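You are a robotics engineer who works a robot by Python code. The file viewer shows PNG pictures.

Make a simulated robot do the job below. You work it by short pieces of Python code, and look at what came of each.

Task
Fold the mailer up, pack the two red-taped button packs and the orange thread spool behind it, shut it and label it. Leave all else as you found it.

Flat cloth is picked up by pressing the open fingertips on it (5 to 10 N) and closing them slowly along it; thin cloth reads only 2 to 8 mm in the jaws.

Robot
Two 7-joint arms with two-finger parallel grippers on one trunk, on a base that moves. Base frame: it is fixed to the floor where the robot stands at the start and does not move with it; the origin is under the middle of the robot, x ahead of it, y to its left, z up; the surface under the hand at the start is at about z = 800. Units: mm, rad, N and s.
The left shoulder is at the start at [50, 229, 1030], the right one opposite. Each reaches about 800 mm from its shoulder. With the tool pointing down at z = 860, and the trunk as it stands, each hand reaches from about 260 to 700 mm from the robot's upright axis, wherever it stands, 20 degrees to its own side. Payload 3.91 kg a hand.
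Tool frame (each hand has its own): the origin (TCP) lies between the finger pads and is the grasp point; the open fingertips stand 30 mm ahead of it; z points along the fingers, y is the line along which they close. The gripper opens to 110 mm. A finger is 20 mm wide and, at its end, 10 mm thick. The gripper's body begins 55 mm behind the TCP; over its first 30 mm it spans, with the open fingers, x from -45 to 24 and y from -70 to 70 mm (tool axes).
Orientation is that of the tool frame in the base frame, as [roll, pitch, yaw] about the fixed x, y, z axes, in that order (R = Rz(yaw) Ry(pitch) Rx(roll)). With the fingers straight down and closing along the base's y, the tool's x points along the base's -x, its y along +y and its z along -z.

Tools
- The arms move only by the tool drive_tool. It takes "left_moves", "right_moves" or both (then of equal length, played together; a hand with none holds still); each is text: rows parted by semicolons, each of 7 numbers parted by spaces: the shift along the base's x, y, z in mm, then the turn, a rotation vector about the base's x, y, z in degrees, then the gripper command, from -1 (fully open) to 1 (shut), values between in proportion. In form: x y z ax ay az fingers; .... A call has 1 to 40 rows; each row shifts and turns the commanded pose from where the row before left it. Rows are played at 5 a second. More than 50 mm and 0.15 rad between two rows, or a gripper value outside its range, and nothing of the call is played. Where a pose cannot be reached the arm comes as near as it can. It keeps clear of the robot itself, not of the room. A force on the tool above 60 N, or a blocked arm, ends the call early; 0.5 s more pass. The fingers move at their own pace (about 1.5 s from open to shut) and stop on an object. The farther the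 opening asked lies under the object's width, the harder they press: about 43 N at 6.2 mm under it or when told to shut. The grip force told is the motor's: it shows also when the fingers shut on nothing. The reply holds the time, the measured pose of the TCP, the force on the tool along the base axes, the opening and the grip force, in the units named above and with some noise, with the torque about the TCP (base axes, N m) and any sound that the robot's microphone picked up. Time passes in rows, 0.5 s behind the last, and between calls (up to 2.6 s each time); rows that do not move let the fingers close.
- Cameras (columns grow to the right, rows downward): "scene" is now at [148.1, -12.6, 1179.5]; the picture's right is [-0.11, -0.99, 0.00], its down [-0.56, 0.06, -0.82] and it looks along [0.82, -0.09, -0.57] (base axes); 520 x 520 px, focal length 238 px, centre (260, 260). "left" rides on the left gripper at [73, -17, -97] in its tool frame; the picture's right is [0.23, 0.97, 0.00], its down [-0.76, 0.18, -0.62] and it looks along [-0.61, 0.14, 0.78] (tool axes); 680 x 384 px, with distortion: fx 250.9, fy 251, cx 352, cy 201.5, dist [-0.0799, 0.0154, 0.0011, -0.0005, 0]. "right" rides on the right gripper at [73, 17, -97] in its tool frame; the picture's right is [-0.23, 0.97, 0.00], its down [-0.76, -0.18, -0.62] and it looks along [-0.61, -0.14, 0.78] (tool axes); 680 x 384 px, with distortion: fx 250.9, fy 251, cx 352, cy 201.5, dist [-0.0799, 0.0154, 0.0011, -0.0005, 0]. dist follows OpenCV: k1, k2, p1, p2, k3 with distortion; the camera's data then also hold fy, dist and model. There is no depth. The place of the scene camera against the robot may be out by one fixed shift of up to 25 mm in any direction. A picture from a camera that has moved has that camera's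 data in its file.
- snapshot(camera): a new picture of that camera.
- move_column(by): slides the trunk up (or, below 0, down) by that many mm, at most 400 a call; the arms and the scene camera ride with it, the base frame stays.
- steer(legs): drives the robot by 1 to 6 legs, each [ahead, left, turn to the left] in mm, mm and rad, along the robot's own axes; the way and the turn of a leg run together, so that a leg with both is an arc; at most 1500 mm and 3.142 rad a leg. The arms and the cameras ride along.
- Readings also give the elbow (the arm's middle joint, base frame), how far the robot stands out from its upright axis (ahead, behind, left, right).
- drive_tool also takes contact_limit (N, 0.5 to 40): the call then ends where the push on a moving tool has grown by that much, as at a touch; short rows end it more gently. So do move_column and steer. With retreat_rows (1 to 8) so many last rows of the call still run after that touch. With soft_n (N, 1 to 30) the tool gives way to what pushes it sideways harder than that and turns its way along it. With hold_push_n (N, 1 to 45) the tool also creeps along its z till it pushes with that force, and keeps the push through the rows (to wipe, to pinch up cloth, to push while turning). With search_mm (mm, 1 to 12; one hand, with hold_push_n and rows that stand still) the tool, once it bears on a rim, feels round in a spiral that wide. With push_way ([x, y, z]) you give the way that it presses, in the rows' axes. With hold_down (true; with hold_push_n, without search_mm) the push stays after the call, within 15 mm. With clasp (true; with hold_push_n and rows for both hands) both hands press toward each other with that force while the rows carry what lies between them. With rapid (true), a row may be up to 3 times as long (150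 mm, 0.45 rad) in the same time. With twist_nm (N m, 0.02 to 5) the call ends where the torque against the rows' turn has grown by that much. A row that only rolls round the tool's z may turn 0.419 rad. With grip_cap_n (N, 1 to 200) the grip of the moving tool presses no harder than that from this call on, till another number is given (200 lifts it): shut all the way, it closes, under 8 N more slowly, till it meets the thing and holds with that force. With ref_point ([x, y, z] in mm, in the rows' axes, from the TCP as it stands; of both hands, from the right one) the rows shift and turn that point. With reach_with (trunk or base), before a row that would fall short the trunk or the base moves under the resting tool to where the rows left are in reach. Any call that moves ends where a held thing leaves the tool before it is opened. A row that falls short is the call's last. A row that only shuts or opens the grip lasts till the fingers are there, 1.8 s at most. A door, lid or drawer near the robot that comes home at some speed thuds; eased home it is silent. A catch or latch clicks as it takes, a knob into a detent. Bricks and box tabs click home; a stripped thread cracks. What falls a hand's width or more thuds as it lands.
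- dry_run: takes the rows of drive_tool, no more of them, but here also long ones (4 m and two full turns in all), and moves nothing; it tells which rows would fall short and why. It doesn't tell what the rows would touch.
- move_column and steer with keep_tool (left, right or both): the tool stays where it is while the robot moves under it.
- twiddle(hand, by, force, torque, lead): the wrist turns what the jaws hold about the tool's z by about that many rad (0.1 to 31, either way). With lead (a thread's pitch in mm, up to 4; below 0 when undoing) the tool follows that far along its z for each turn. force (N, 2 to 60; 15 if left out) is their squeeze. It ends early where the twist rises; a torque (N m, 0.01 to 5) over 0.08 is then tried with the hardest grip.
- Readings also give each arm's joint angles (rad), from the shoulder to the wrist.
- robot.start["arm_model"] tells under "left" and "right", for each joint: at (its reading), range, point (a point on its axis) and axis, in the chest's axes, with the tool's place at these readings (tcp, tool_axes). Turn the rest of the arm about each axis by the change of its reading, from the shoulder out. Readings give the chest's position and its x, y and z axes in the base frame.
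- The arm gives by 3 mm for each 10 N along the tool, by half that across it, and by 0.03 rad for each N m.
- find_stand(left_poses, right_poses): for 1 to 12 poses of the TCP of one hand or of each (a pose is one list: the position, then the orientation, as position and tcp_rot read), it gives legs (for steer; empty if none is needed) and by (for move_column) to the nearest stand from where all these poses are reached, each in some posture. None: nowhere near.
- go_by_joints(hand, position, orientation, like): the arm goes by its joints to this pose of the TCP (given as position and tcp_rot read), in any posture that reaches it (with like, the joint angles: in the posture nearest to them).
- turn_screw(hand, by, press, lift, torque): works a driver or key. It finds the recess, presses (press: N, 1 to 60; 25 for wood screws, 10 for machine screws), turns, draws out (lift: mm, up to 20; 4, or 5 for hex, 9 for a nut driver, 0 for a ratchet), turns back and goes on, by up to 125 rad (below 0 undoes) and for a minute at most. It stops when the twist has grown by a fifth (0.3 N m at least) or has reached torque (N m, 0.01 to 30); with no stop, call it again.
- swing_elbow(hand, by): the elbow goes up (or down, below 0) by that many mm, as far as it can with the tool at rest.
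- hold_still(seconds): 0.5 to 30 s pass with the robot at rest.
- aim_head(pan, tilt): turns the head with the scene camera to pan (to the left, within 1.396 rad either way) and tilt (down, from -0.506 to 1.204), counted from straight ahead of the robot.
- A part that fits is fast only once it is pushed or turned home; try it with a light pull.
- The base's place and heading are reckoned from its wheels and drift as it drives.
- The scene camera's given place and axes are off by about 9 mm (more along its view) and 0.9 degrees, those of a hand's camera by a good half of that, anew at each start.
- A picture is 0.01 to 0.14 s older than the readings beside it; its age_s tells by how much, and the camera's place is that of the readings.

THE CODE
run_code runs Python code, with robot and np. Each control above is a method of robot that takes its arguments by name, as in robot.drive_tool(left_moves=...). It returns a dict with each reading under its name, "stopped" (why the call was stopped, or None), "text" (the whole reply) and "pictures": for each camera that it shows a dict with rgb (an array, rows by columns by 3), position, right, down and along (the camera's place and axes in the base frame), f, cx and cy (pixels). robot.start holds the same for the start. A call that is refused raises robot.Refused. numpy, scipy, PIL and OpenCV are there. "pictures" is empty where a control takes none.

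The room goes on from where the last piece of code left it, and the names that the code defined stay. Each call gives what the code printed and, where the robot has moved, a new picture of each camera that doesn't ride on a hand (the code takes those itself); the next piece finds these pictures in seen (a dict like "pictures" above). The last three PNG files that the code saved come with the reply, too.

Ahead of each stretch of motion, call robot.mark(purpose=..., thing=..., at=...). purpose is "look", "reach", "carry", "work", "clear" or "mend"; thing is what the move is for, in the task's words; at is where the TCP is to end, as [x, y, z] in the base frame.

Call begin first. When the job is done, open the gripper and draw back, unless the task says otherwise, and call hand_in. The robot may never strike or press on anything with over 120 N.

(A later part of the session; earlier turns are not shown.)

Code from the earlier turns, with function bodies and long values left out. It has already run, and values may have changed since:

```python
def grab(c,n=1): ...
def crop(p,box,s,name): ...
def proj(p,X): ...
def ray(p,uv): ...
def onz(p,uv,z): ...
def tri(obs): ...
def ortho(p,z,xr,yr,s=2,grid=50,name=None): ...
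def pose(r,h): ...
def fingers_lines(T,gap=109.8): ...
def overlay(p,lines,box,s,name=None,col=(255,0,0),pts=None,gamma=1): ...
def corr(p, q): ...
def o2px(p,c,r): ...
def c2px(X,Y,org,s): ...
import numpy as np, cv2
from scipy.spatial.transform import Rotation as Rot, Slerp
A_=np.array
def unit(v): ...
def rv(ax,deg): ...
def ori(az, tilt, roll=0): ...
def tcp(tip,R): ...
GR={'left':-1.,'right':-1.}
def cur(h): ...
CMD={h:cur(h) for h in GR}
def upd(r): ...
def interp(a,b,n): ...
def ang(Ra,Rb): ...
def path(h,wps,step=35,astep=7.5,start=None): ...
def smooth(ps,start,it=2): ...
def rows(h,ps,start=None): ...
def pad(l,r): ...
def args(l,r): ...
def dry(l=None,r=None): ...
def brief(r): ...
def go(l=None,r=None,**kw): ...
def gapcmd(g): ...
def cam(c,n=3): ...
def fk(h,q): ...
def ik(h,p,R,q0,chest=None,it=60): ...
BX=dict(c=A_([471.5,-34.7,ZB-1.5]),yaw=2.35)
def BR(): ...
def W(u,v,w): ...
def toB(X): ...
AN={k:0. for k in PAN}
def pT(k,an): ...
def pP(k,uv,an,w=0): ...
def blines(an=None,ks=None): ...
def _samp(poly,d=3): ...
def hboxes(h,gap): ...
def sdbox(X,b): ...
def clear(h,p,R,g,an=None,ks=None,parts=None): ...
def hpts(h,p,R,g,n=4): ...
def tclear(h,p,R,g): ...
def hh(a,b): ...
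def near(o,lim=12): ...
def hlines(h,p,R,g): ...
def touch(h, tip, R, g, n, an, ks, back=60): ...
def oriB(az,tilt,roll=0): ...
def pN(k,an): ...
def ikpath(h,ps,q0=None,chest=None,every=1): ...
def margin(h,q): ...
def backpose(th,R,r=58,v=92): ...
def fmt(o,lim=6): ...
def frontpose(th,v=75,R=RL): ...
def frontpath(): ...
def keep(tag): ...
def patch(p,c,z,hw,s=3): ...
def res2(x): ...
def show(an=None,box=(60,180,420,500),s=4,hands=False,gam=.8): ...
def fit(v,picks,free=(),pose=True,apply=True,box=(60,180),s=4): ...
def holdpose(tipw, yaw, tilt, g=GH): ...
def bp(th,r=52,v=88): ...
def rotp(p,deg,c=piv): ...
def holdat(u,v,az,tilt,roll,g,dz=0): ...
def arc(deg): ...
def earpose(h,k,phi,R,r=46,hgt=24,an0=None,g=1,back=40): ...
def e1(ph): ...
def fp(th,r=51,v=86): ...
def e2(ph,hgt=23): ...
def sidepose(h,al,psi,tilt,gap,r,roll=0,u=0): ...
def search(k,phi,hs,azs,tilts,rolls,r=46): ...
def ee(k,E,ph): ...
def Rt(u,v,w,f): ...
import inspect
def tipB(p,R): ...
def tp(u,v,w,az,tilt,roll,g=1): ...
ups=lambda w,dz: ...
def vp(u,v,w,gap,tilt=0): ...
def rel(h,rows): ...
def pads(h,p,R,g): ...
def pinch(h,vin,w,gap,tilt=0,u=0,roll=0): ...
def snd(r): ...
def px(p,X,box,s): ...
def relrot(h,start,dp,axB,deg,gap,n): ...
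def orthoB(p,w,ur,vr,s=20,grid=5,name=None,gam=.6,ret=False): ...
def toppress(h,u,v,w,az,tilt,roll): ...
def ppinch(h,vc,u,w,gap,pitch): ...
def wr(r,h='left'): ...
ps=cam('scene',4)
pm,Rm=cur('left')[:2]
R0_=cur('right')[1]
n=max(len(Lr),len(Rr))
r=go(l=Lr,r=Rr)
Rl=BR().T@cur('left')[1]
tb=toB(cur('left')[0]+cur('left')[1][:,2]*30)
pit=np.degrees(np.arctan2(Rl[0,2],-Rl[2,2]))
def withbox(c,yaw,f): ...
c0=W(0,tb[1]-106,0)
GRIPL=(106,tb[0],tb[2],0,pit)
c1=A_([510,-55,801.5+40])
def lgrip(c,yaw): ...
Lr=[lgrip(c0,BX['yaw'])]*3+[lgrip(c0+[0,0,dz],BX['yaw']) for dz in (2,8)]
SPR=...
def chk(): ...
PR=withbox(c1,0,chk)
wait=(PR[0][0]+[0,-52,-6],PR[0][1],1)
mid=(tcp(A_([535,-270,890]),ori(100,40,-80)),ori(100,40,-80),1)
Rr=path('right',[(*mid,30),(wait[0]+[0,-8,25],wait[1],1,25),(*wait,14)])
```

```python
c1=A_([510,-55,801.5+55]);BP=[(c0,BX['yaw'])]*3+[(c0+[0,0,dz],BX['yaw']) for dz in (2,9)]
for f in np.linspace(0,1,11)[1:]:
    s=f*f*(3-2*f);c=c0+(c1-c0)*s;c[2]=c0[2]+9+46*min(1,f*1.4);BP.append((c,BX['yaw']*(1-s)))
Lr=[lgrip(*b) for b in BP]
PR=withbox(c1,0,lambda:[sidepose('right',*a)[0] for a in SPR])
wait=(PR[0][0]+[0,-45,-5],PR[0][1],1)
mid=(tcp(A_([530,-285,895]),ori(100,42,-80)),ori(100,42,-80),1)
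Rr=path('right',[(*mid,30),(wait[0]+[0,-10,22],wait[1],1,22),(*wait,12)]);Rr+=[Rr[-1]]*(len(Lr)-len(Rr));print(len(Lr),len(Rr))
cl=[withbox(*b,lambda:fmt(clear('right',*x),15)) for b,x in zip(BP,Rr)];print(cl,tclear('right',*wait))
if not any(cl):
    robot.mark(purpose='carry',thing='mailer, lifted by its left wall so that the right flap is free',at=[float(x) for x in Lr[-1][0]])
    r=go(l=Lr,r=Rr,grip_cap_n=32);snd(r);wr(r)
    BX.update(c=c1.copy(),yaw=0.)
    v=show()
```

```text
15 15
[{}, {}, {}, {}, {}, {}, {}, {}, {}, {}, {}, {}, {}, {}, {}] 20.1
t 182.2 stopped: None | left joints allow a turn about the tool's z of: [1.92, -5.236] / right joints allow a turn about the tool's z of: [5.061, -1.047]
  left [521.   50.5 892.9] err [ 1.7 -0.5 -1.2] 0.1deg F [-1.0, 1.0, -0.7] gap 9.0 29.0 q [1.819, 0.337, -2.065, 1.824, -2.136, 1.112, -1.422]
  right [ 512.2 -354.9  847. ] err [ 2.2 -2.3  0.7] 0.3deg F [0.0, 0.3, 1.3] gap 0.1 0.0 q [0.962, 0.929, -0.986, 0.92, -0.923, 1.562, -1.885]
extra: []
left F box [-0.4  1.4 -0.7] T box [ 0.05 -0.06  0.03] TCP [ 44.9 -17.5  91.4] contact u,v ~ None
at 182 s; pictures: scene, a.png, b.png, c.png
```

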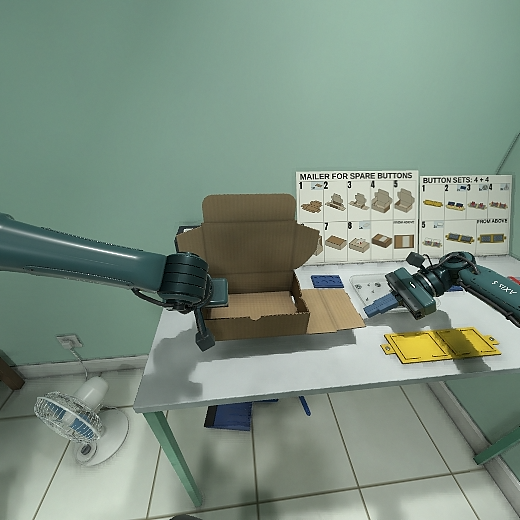

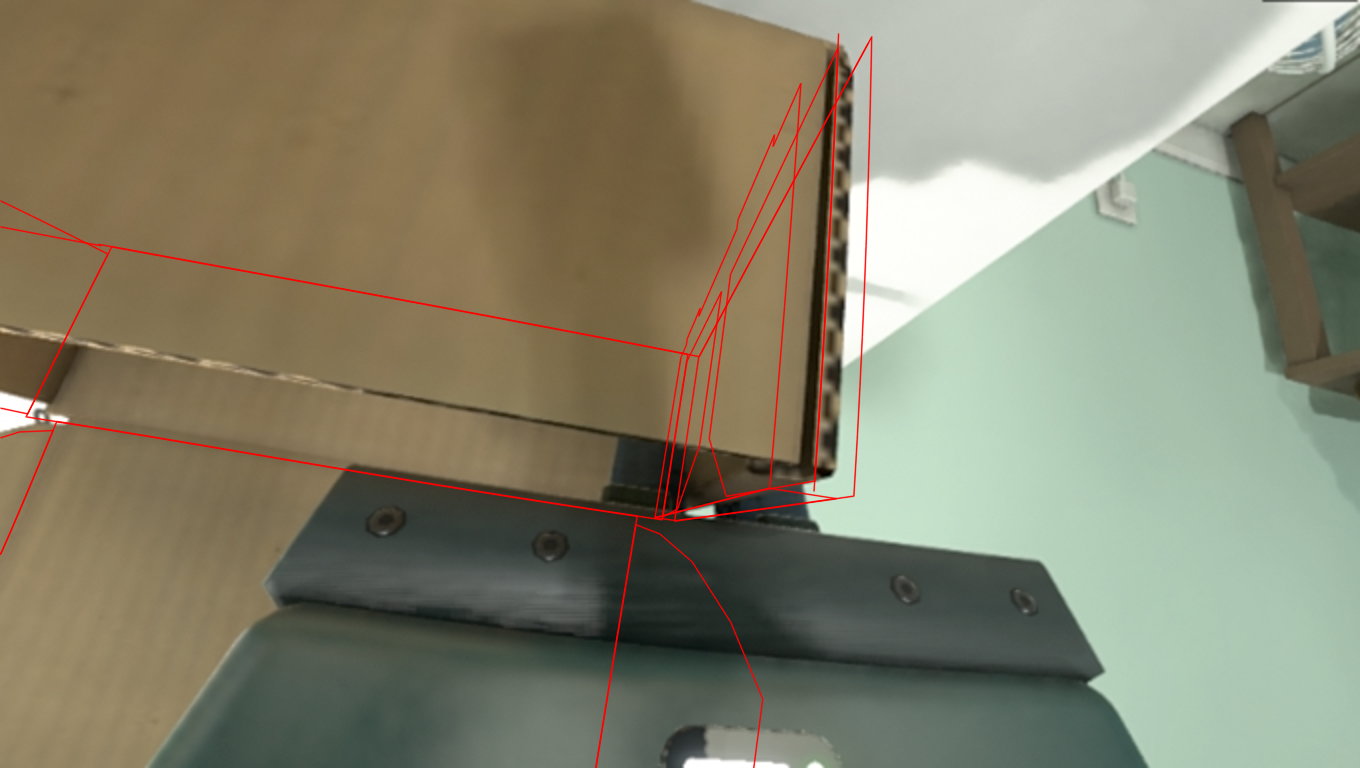

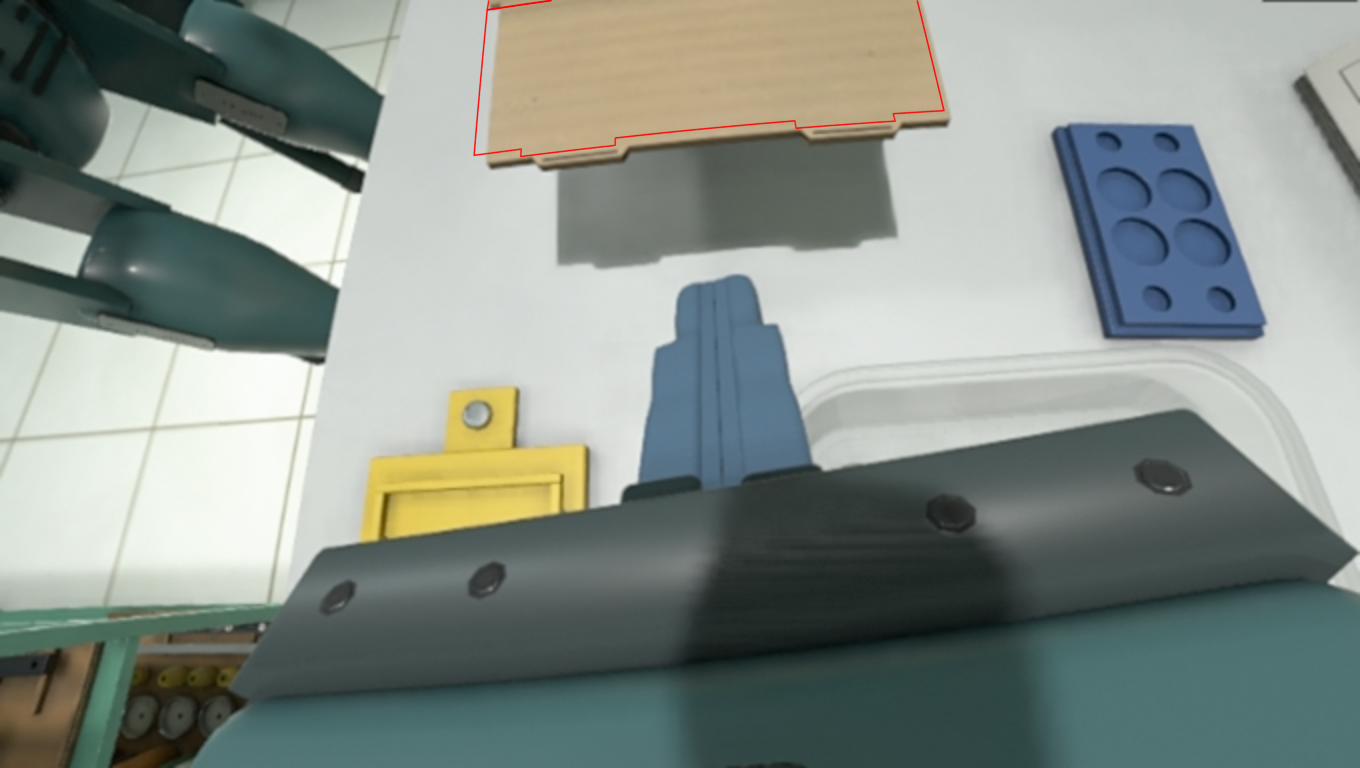

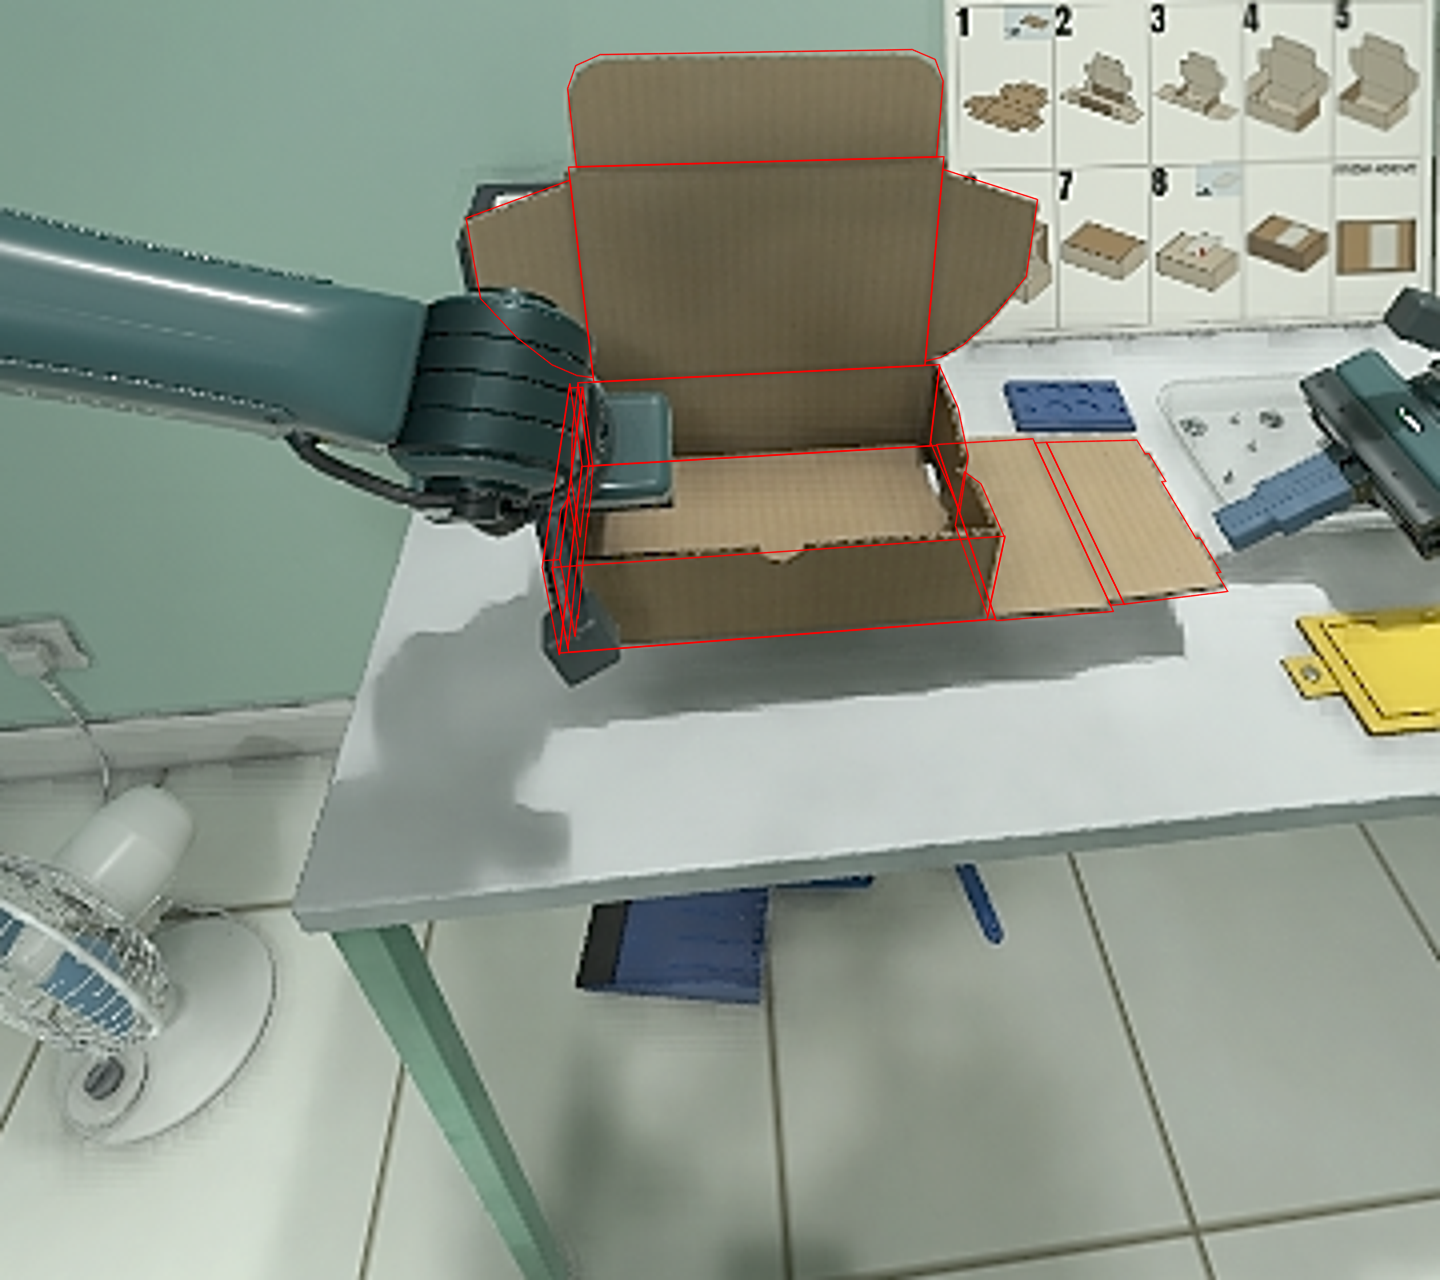

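```python
BX.update(c=A_([512.,-56.5,801.5]),yaw=0.)
cT=A_([510,-55,801.5])
def at(lift,a): return withbox(BX['c']+[0,0,lift],0,lambda:sidepose('right',*a)[0])
def spi(al): return tuple(np.interp(al,[s[0] for s in SPR[:7]],[s[i] for s in SPR[:7]]) for i in range(6))
p0=at(53,SPR[0])
Rr=[(p0[0]+[0,-28,-6],p0[1],1),(p0[0]+[0,-10,-5],p0[1],1),(p0[0]+[0,0,-1],p0[1],1)];LF=[55,55,55]
for al,lf in [(6,51),(13,42),(20,31),(27,20),(34,10),(41,4),(48,0),(55,-1),(62,-2),(69,-2),(76,-2),(83,-2),(90,-2)]:
    Rr.append(at(max(lf-1,0),spi(al)));LF.append(lf)
for a in [(93,12,24.5,0,43,12),(94,25,22,20,43,8),(94,38,19.5,35,43,4),(94,50,17,48,43,0)]:
    Rr.append(at(0,a));LF.append(-2)
Lr=[lgrip(cT+[0,0,lf],0) for lf in LF]
print([round(tclear('right',*x)) for x in Rr],[round(np.degrees(Rot.from_matrix(a[1]@b[1].T).magnitude()),1) for a,b in zip(Rr,Rr[1:])])
dry(l=Lr,r=Rr)
```

```text
[17, 18, 22, 32, 38, 42, 45, 49, 56, 66, 76, 86, 94, 100, 106, 109, 110, 98, 88, 79] [np.float64(0.0), np.float64(0.0), np.float64(3.4), np.float64(4.0), np.float64(5.0), np.float64(5.5), np.float64(5.6), np.float64(5.6), np.float64(5.9), np.float64(6.3), np.float64(6.2), np.float64(6.1), np.float64(6.0), np.float64(5.8), np.float64(5.8), np.float64(5.6), np.float64(4.7), np.float64(4.7), np.float64(4.7)]
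every row is in reach
at 182 s; pictures: scene
```

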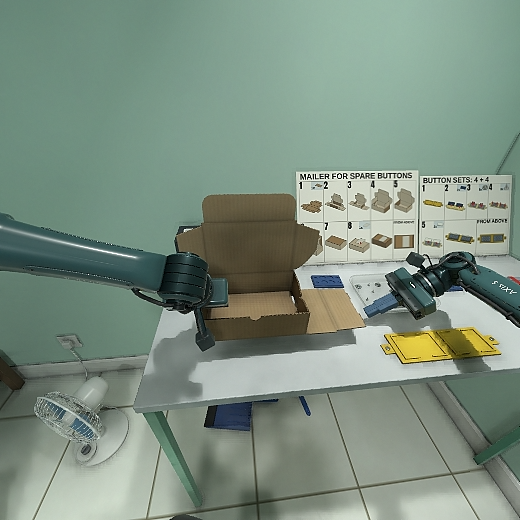

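```python
robot.mark(purpose='work',thing='right side wall of the mailer',at=[float(x) for x in Rr[-1][0]])
r=go(l=Lr,r=Rr);snd(r);wr(r);wr(r,'right')
AN.update(sideR=92,topR=22,inR=28,feR=92,beR=91)
v=show()
```

```text
t 186.6 stopped: None | left joints allow a turn about the tool's z of: [1.92, -5.061] / right joints allow a turn about the tool's z of: [5.236, -0.524]
  left [519.3  51.9 837.4] err [0.  0.9 0.3] 0.4deg F [0.1, -0.2, 4.2] gap 9.0 29.3 q [1.726, 0.302, -2.136, 1.78, -2.255, 1.059, -1.344]
  right [ 512.1 -161.7  918.5] err [ 0.1 -0.1  0.5] 0.4deg F [1.7, 0.2, 1.5] gap 48.6 0.2 q [1.295, 0.698, -1.192, 1.559, -1.587, 1.55, -2.327]
extra: []
left F box [ 0.1 -0.2  4.2] T box [-0.03  0.05 -0.14] TCP [  7.3 108.4  35.9] contact u,v ~ None
right F box [1.7 0.2 1.5] T box [ 0.09  0.02 -0.04] TCP [   0.1 -105.2  117. ] contact u,v ~ None
at 187 s; pictures: scene, a.png, b.png, c.png
```

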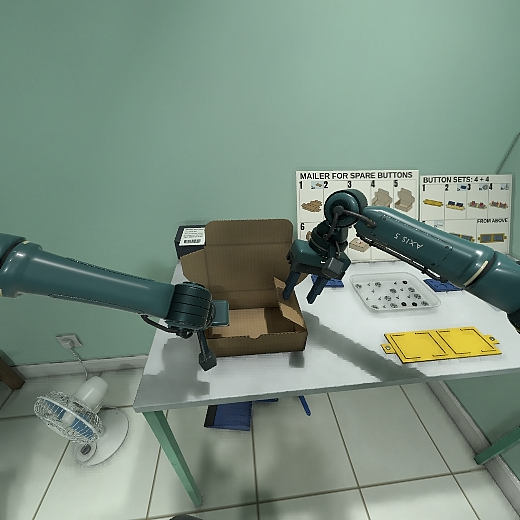

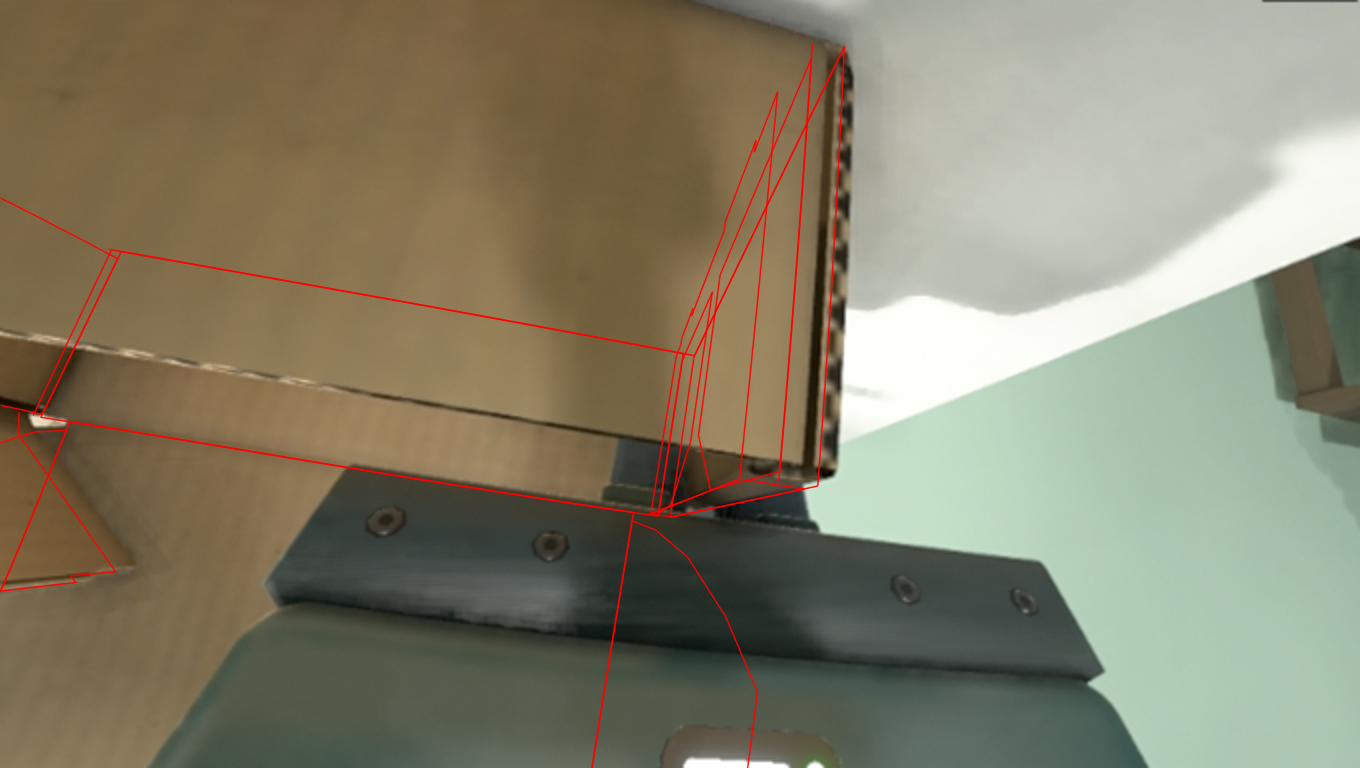

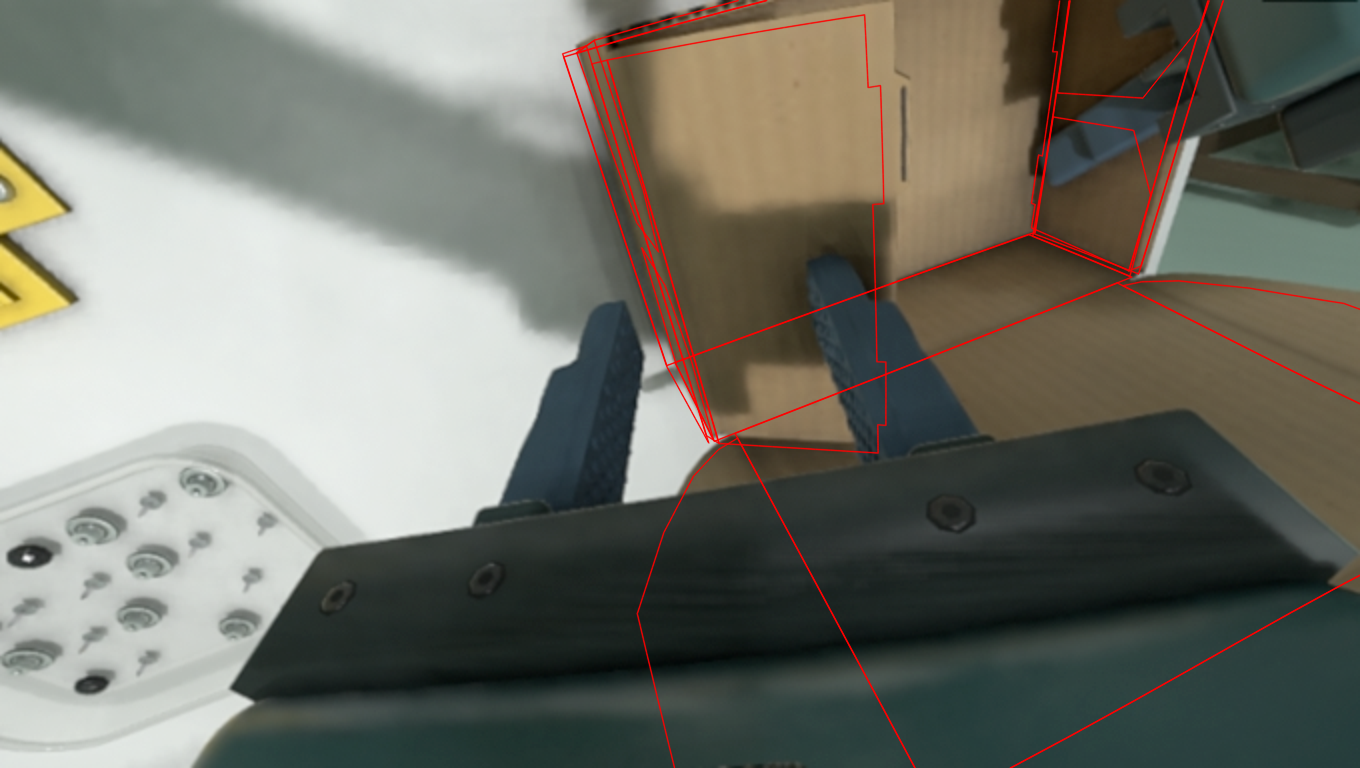

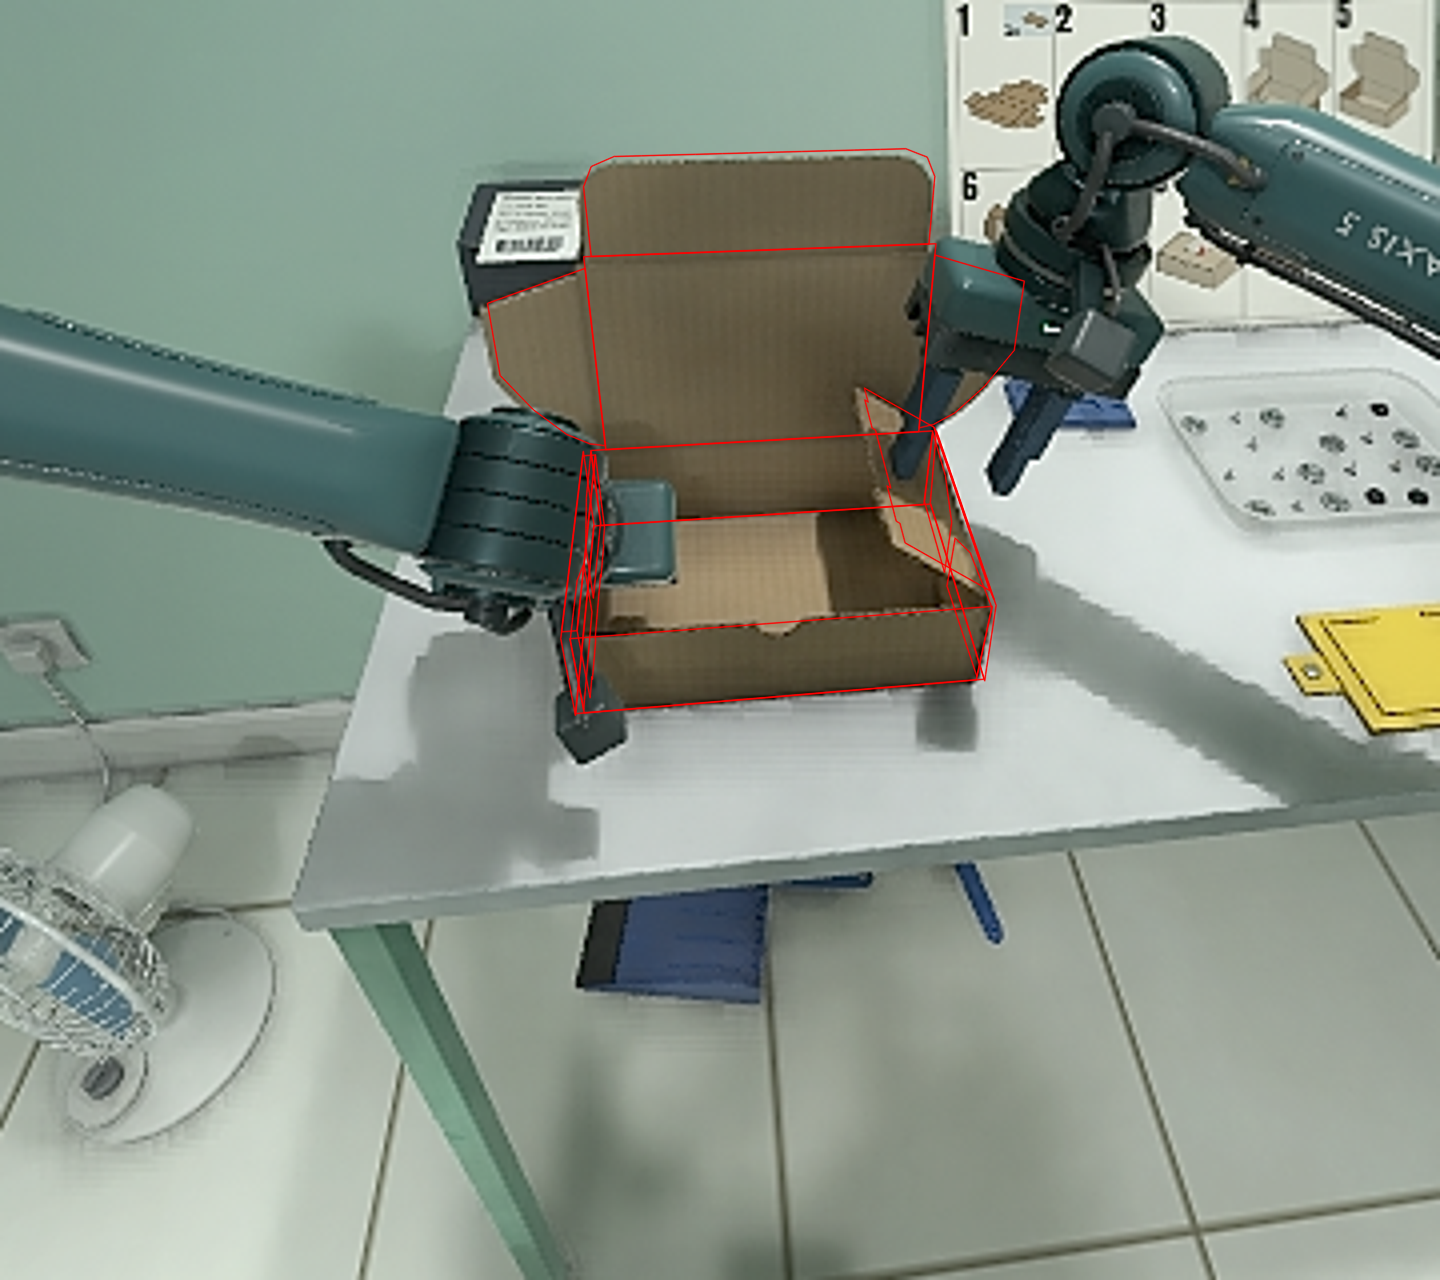

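```python
AN.update(sideR=93,topR=24,inR=28,front=89.5,back=89.5,lid=1)
x=fit(v,[('R','sideR',(-67.8,-172.3),(580,47)),('R','inR',(-60.8,-238.3),(892,3)),('R','inR',(-47.9,-240.8),(908,78)),('R','back',(129.6,-105.3),(722,438)),('R','back',(129.6,105.3),(1135,278)),('L','sideL',(-67.8,172.3),(832,472)),('L','base',(-66.8,109.7),(846,52)),('L','inR',(60.8,-238.3),(132,568)),('S','front',(-129.6,-105.3),(988,604)),('S','base',(-66.8,-109.7),(982,678)),('S','back',(129.6,-105.3),(932,431)),('S','inR',(60.8,-238.3),(858,388))],free=['sideR','inR'],pose=True)
print(BX,AN['sideR'],AN['inR'],pads('right',*cur('right')[:2],GR['right']))
def roll(h,vin,w,gap,tilt,u,pitch):
    s=1 if h=='left' else -1
    R=Rot.from_rotvec(BR()[:,1]*np.radians(-pitch)).as_matrix()@oriB(-90*s,tilt,0)
    y=R[:,1]*s*np.sign(R[:,1]@BR()[:,1])
    return (tcp(W(u,s*vin,w+8*np.sin(np.radians(pitch)))+y*gap/2,R),R,gapcmd(gap))
RS=[(69.5,86.5,51.5,14.5,0,0),(66.5,78,51.5,12,0,1),(65.5,70,48.3,8,2,4),(66,61,48.3,5,5,8),(67.5,53.5,45,3,9,13),(70,46,42,1,13,18),(73,39.5,39,0,17,23),(77,33,35,0,21,28),(81.5,28,30.5,0,24,32),(86.8,23.5,25,0,27,36),(91,21,21,0,29,39),(95.5,19.5,16.5,0,30,41),(100.3,18.5,11.5,0,30,42)]
Rr=[roll('right',*a) for a in RS];Lp=(*cur('left')[:2],GR['left'])
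for a,x,ps_ in zip(RS,Rr,(62,75,88,100,112,124,134,143,152,160,166,172,178)):
    print(pads('right',*x),'palm',toB(x[0]+x[1]@A_([24,0,-55])).round(),fmt(clear('right',*x,{'sideR':90,'topR':ps_*.42,'inR':ps_*.58}),3),hh(Lp,x))
dry(r=Rr+[ppinch('right',106,30,5,10,42)])
```

```text
fit [511.341 -54.929   0.263  95.183  21.425] res [13.9 -4.5 -2.9  1.7 -3.5 -0.7 -2.4 -1.   0.5 -3.9 -4.   6.5  3.1  0.3  0.7  2.7  0.1 -0.4 -0.1 -0.  -0.8  0.6 -1.4  0.3]
{'c': array([511.341, -54.929, 801.5  ]), 'yaw': np.float64(0.26293506282345896)} 95.1833383529088 21.4247046805748 [array([   0.3, -121.1,   81.4]), array([  0.4, -75.2,  95.2])]
[array([   0. , -119.4,   73.6]), array([  0. , -69.5,  86.5])] palm [ -24. -116.  162.] {'inR': (-4.8, 'tip+')} 102.8
[array([   0.2, -116.9,   67.4]), array([  0. , -66.5,  78.1])] palm [ -25. -109.  155.] {'inR': (-3.2, 'tip+')} 93.4
[array([   2.5, -113.3,   63.9]), array([  2. , -65.5,  70.6])] palm [ -28. -101.  149.] {'sideR': (2.2, 'tip-'), 'topR': (2.2, 'tip-'), 'inR': (-1.4, 'tip+')} 82.5
[array([   5.6, -114.1,   57.9]), array([  5. , -66. ,  62.1])] palm [-30. -97. 141.] {'sideR': (2.9, 'tip-'), 'inR': (-1.7, 'tip+')} 76.9
[array([   9.5, -112.4,   53. ]), array([  9. , -67.5,  55.3])] palm [-33. -94. 131.] {'sideR': (1.2, 'tip-'), 'topR': (1.6, 'tip-'), 'inR': (-1.1, 'tip+')} 73.6
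[array([  13.2, -112. ,   47.8]), array([ 13. , -70. ,  48.5])] palm [-36. -92. 122.] {'sideR': (0.8, 'tip-'), 'topR': (1.0, 'tip-'), 'inR': (-0.2, 'tip+')} 71.5
[array([  17. , -112. ,   42.6]), array([ 17. , -73. ,  42.6])] palm [-38. -92. 111.] {'sideR': (0.8, 'tip-'), 'topR': (0.8, 'tip-'), 'inR': (0.2, 'tip+')} 71.4
[array([  21. , -112. ,   36.8]), array([ 21. , -77. ,  36.8])] palm [-40. -94. 101.] {'sideR': (0.8, 'fin-'), 'topR': (0.8, 'tip-'), 'inR': (-0.5, 'tip+')} 73.3
[array([  24. , -112. ,   32.2]), array([ 24. , -81.5,  32.2])] palm [-41. -97.  92.] {'sideR': (0.8, 'tip-'), 'topR': (0.8, 'fin-'), 'inR': (-0.2, 'tip+')} 75.6
[array([  27. , -111.8,   28.2]), array([ 27. , -86.8,  28.2])] palm [-42. -99.  83.] {'sideR': (0.6, 'fin-'), 'topR': (0.6, 'fin-'), 'inR': (-0.6, 'tip+')} 78.1
[array([  29., -112.,   26.]), array([ 29., -91.,  26.])] palm [ -43. -102.   77.] {'sideR': (0.8, 'fin-'), 'topR': (0.8, 'fin-'), 'inR': (-0.8, 'tip+')} 80.3
[array([  30. , -112. ,   24.7]), array([ 30. , -95.5,  24.7])] palm [ -44. -104.   73.] {'sideR': (0.8, 'fin-'), 'topR': (0.8, 'fin-'), 'inR': (-0.8, 'tip+')} 82.5
[array([  30. , -111.8,   23.9]), array([  30. , -100.3,   23.9])] palm [ -45. -106.   71.] {'feR': (1.7, 'fin+'), 'beR': (2.4, 'fin+'), 'sideR': (0.6, 'fin-'), 'topR': (0.6, 'fin-'), 'inR': (-0.9, 'tip+')} 84.8
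every row is in reach
at 187 s; pictures: scene
```

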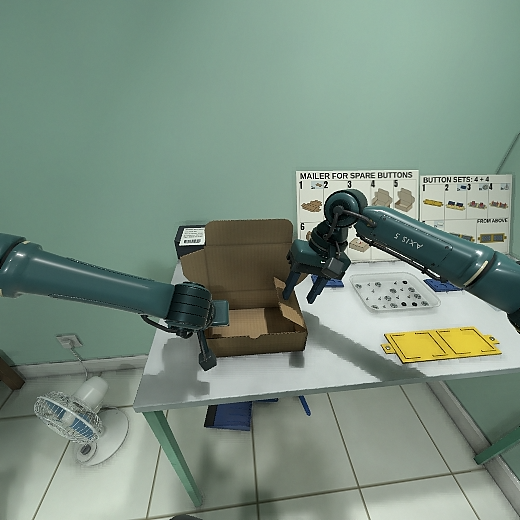

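```python
BX.update(c=A_([511.5,-56.2,801.5]),yaw=0.2)
RS=[(70.5,87.5,53,14.5,0,0),(67,79,53,12,0,1),(65.5,70.5,53,8,2,4),(66,61.5,53,5,5,8),(67.5,53.5,48.5,3,9,13),(70,46,44,1,13,18),(73,39.5,40,0,17,23),(77,33,35.5,0,21,28),(81.5,28,31,0,24,32),(86.8,24,25.5,0,27,36),(91,21.5,21.2,0,29,39),(95.5,20,16.5,0,30,41),(100.3,19,11.8,0,30,42)]
Rr=[roll('right',*a) for a in RS]
robot.mark(purpose='work',thing='right inner wall of the mailer',at=[float(x) for x in Rr[-1][0]])
r=go(r=Rr,grip_cap_n=22);snd(r);wr(r);wr(r,'right')
AN.update(sideR=90,topR=70,inR=108)
v=show()
```

```text
t 189.6 stopped: None | right joints allow a turn about the tool's z of: [5.236, -1.92]
  left [519.5  49.8 838.5] err [ 0.2 -1.2  1.4] 0.6deg F [3.8, -7.8, 3.1] gap 9.0 29.9 q [1.723, 0.291, -2.133, 1.768, -2.248, 1.068, -1.335]
  right [ 519.  -155.9  854. ] err [-2.8  6.5  5.9] 1.7deg F [-6.1, 12.0, 10.7] gap 20.8 20.4 q [1.162, 0.784, -1.464, 1.99, -2.611, 1.251, -1.82]
extra: []
left F box [ 3.8 -7.8  3.1] T box [0.11 0.17 0.47] TCP [  8.4 106.   37. ] contact u,v ~ None
right F box [-6.1 12.  10.7] T box [0.58 0.21 0.24] TCP [  7.2 -99.7  52.5] contact u,v ~ [-12.3 -45.5]
at 190 s; pictures: scene, a.png, b.png, c.png
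```

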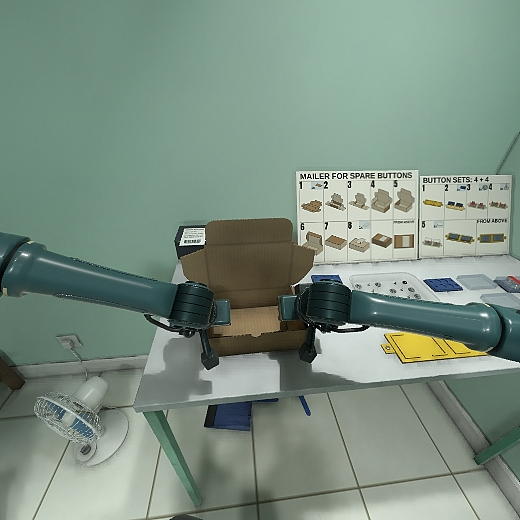

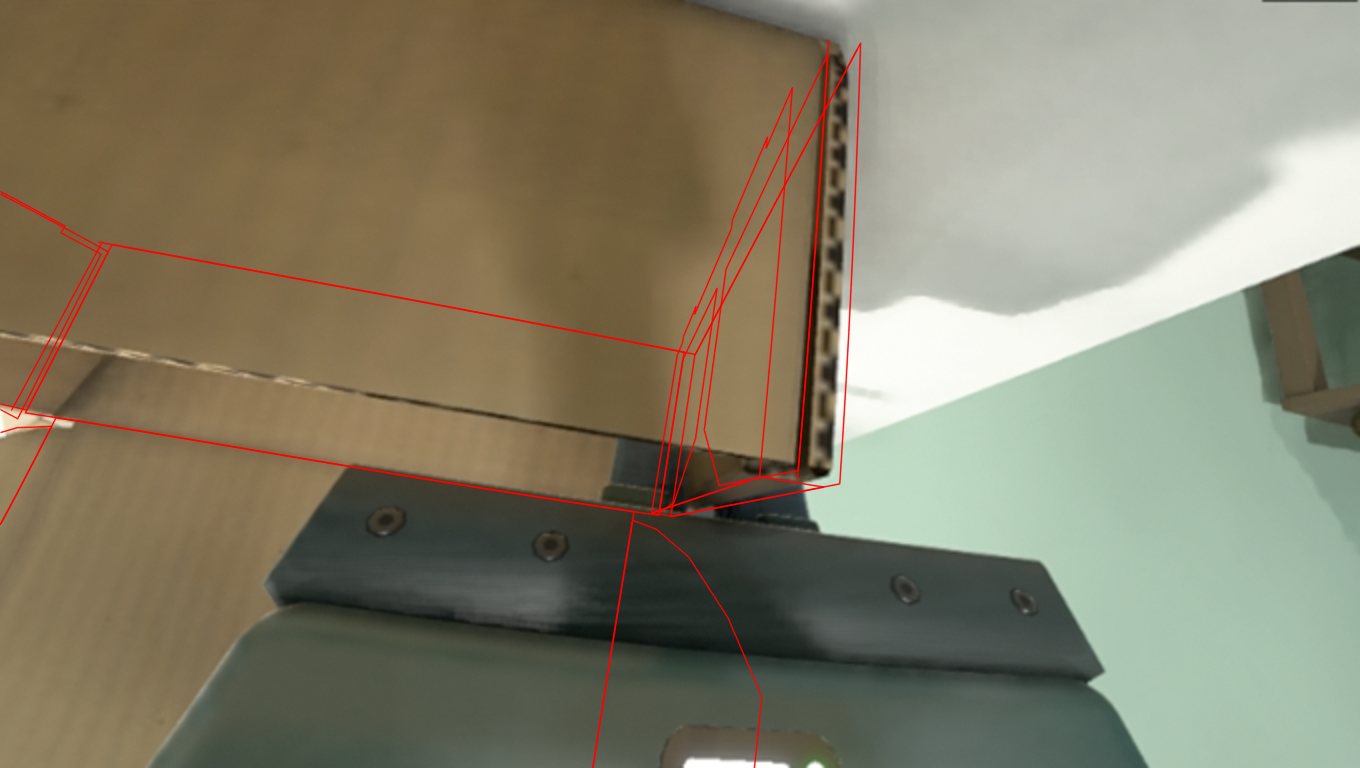

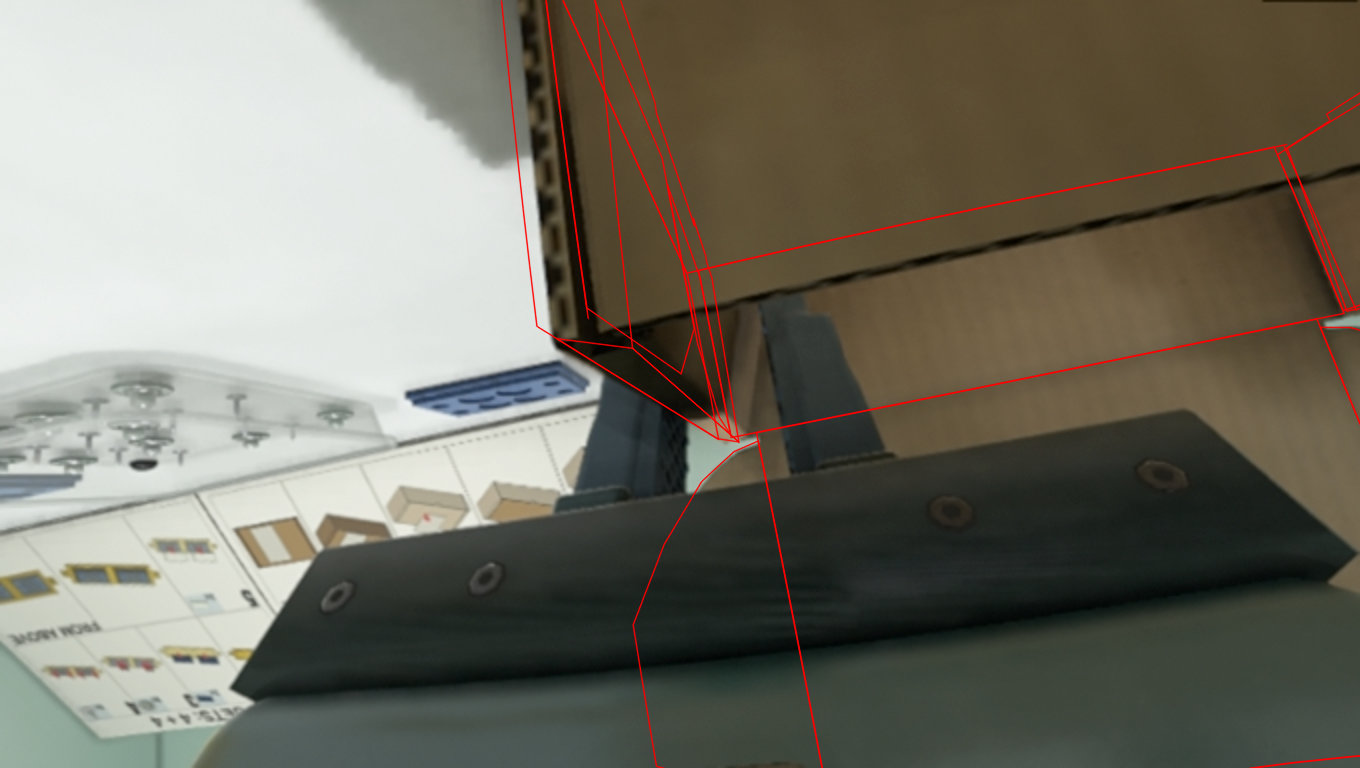

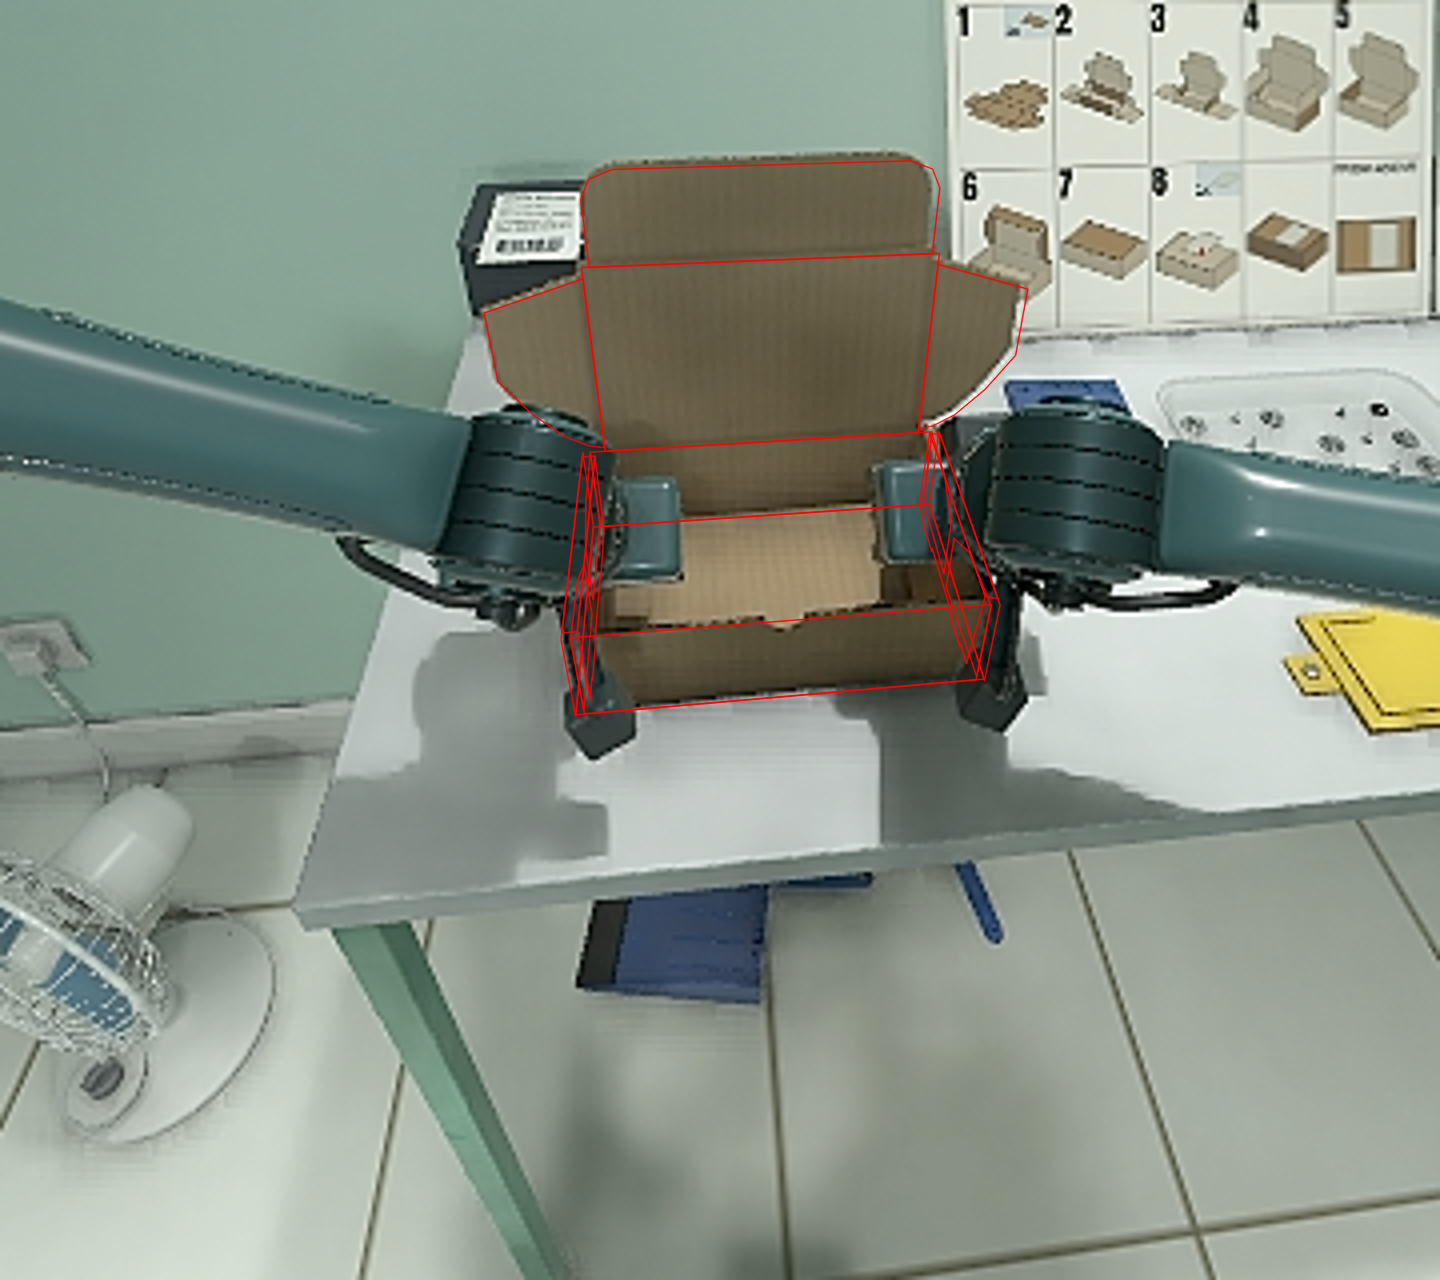

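```python
pr=cam('right',8);overlay(pr,[],(250,120,450,260),7,'a.png',gamma=.4)
pl=cam('left',6);overlay(pl,[],(0,150,100,250),8,'b.png',gamma=.6)
ps=cam('scene',6);overlay(ps,[],(255,280,325,360),12,'c.png',gamma=.5)
print(pads('right',*cur('right')[:2],gapcmd(20.8)),toB(pr['position']))
```

```text
[array([  27.6, -109.3,   30.1]), array([ 27.2, -88.5,  30.6])] [-106.449  -92.338   78.62 ]
at 190 s; pictures: a.png, b.png, c.png
```

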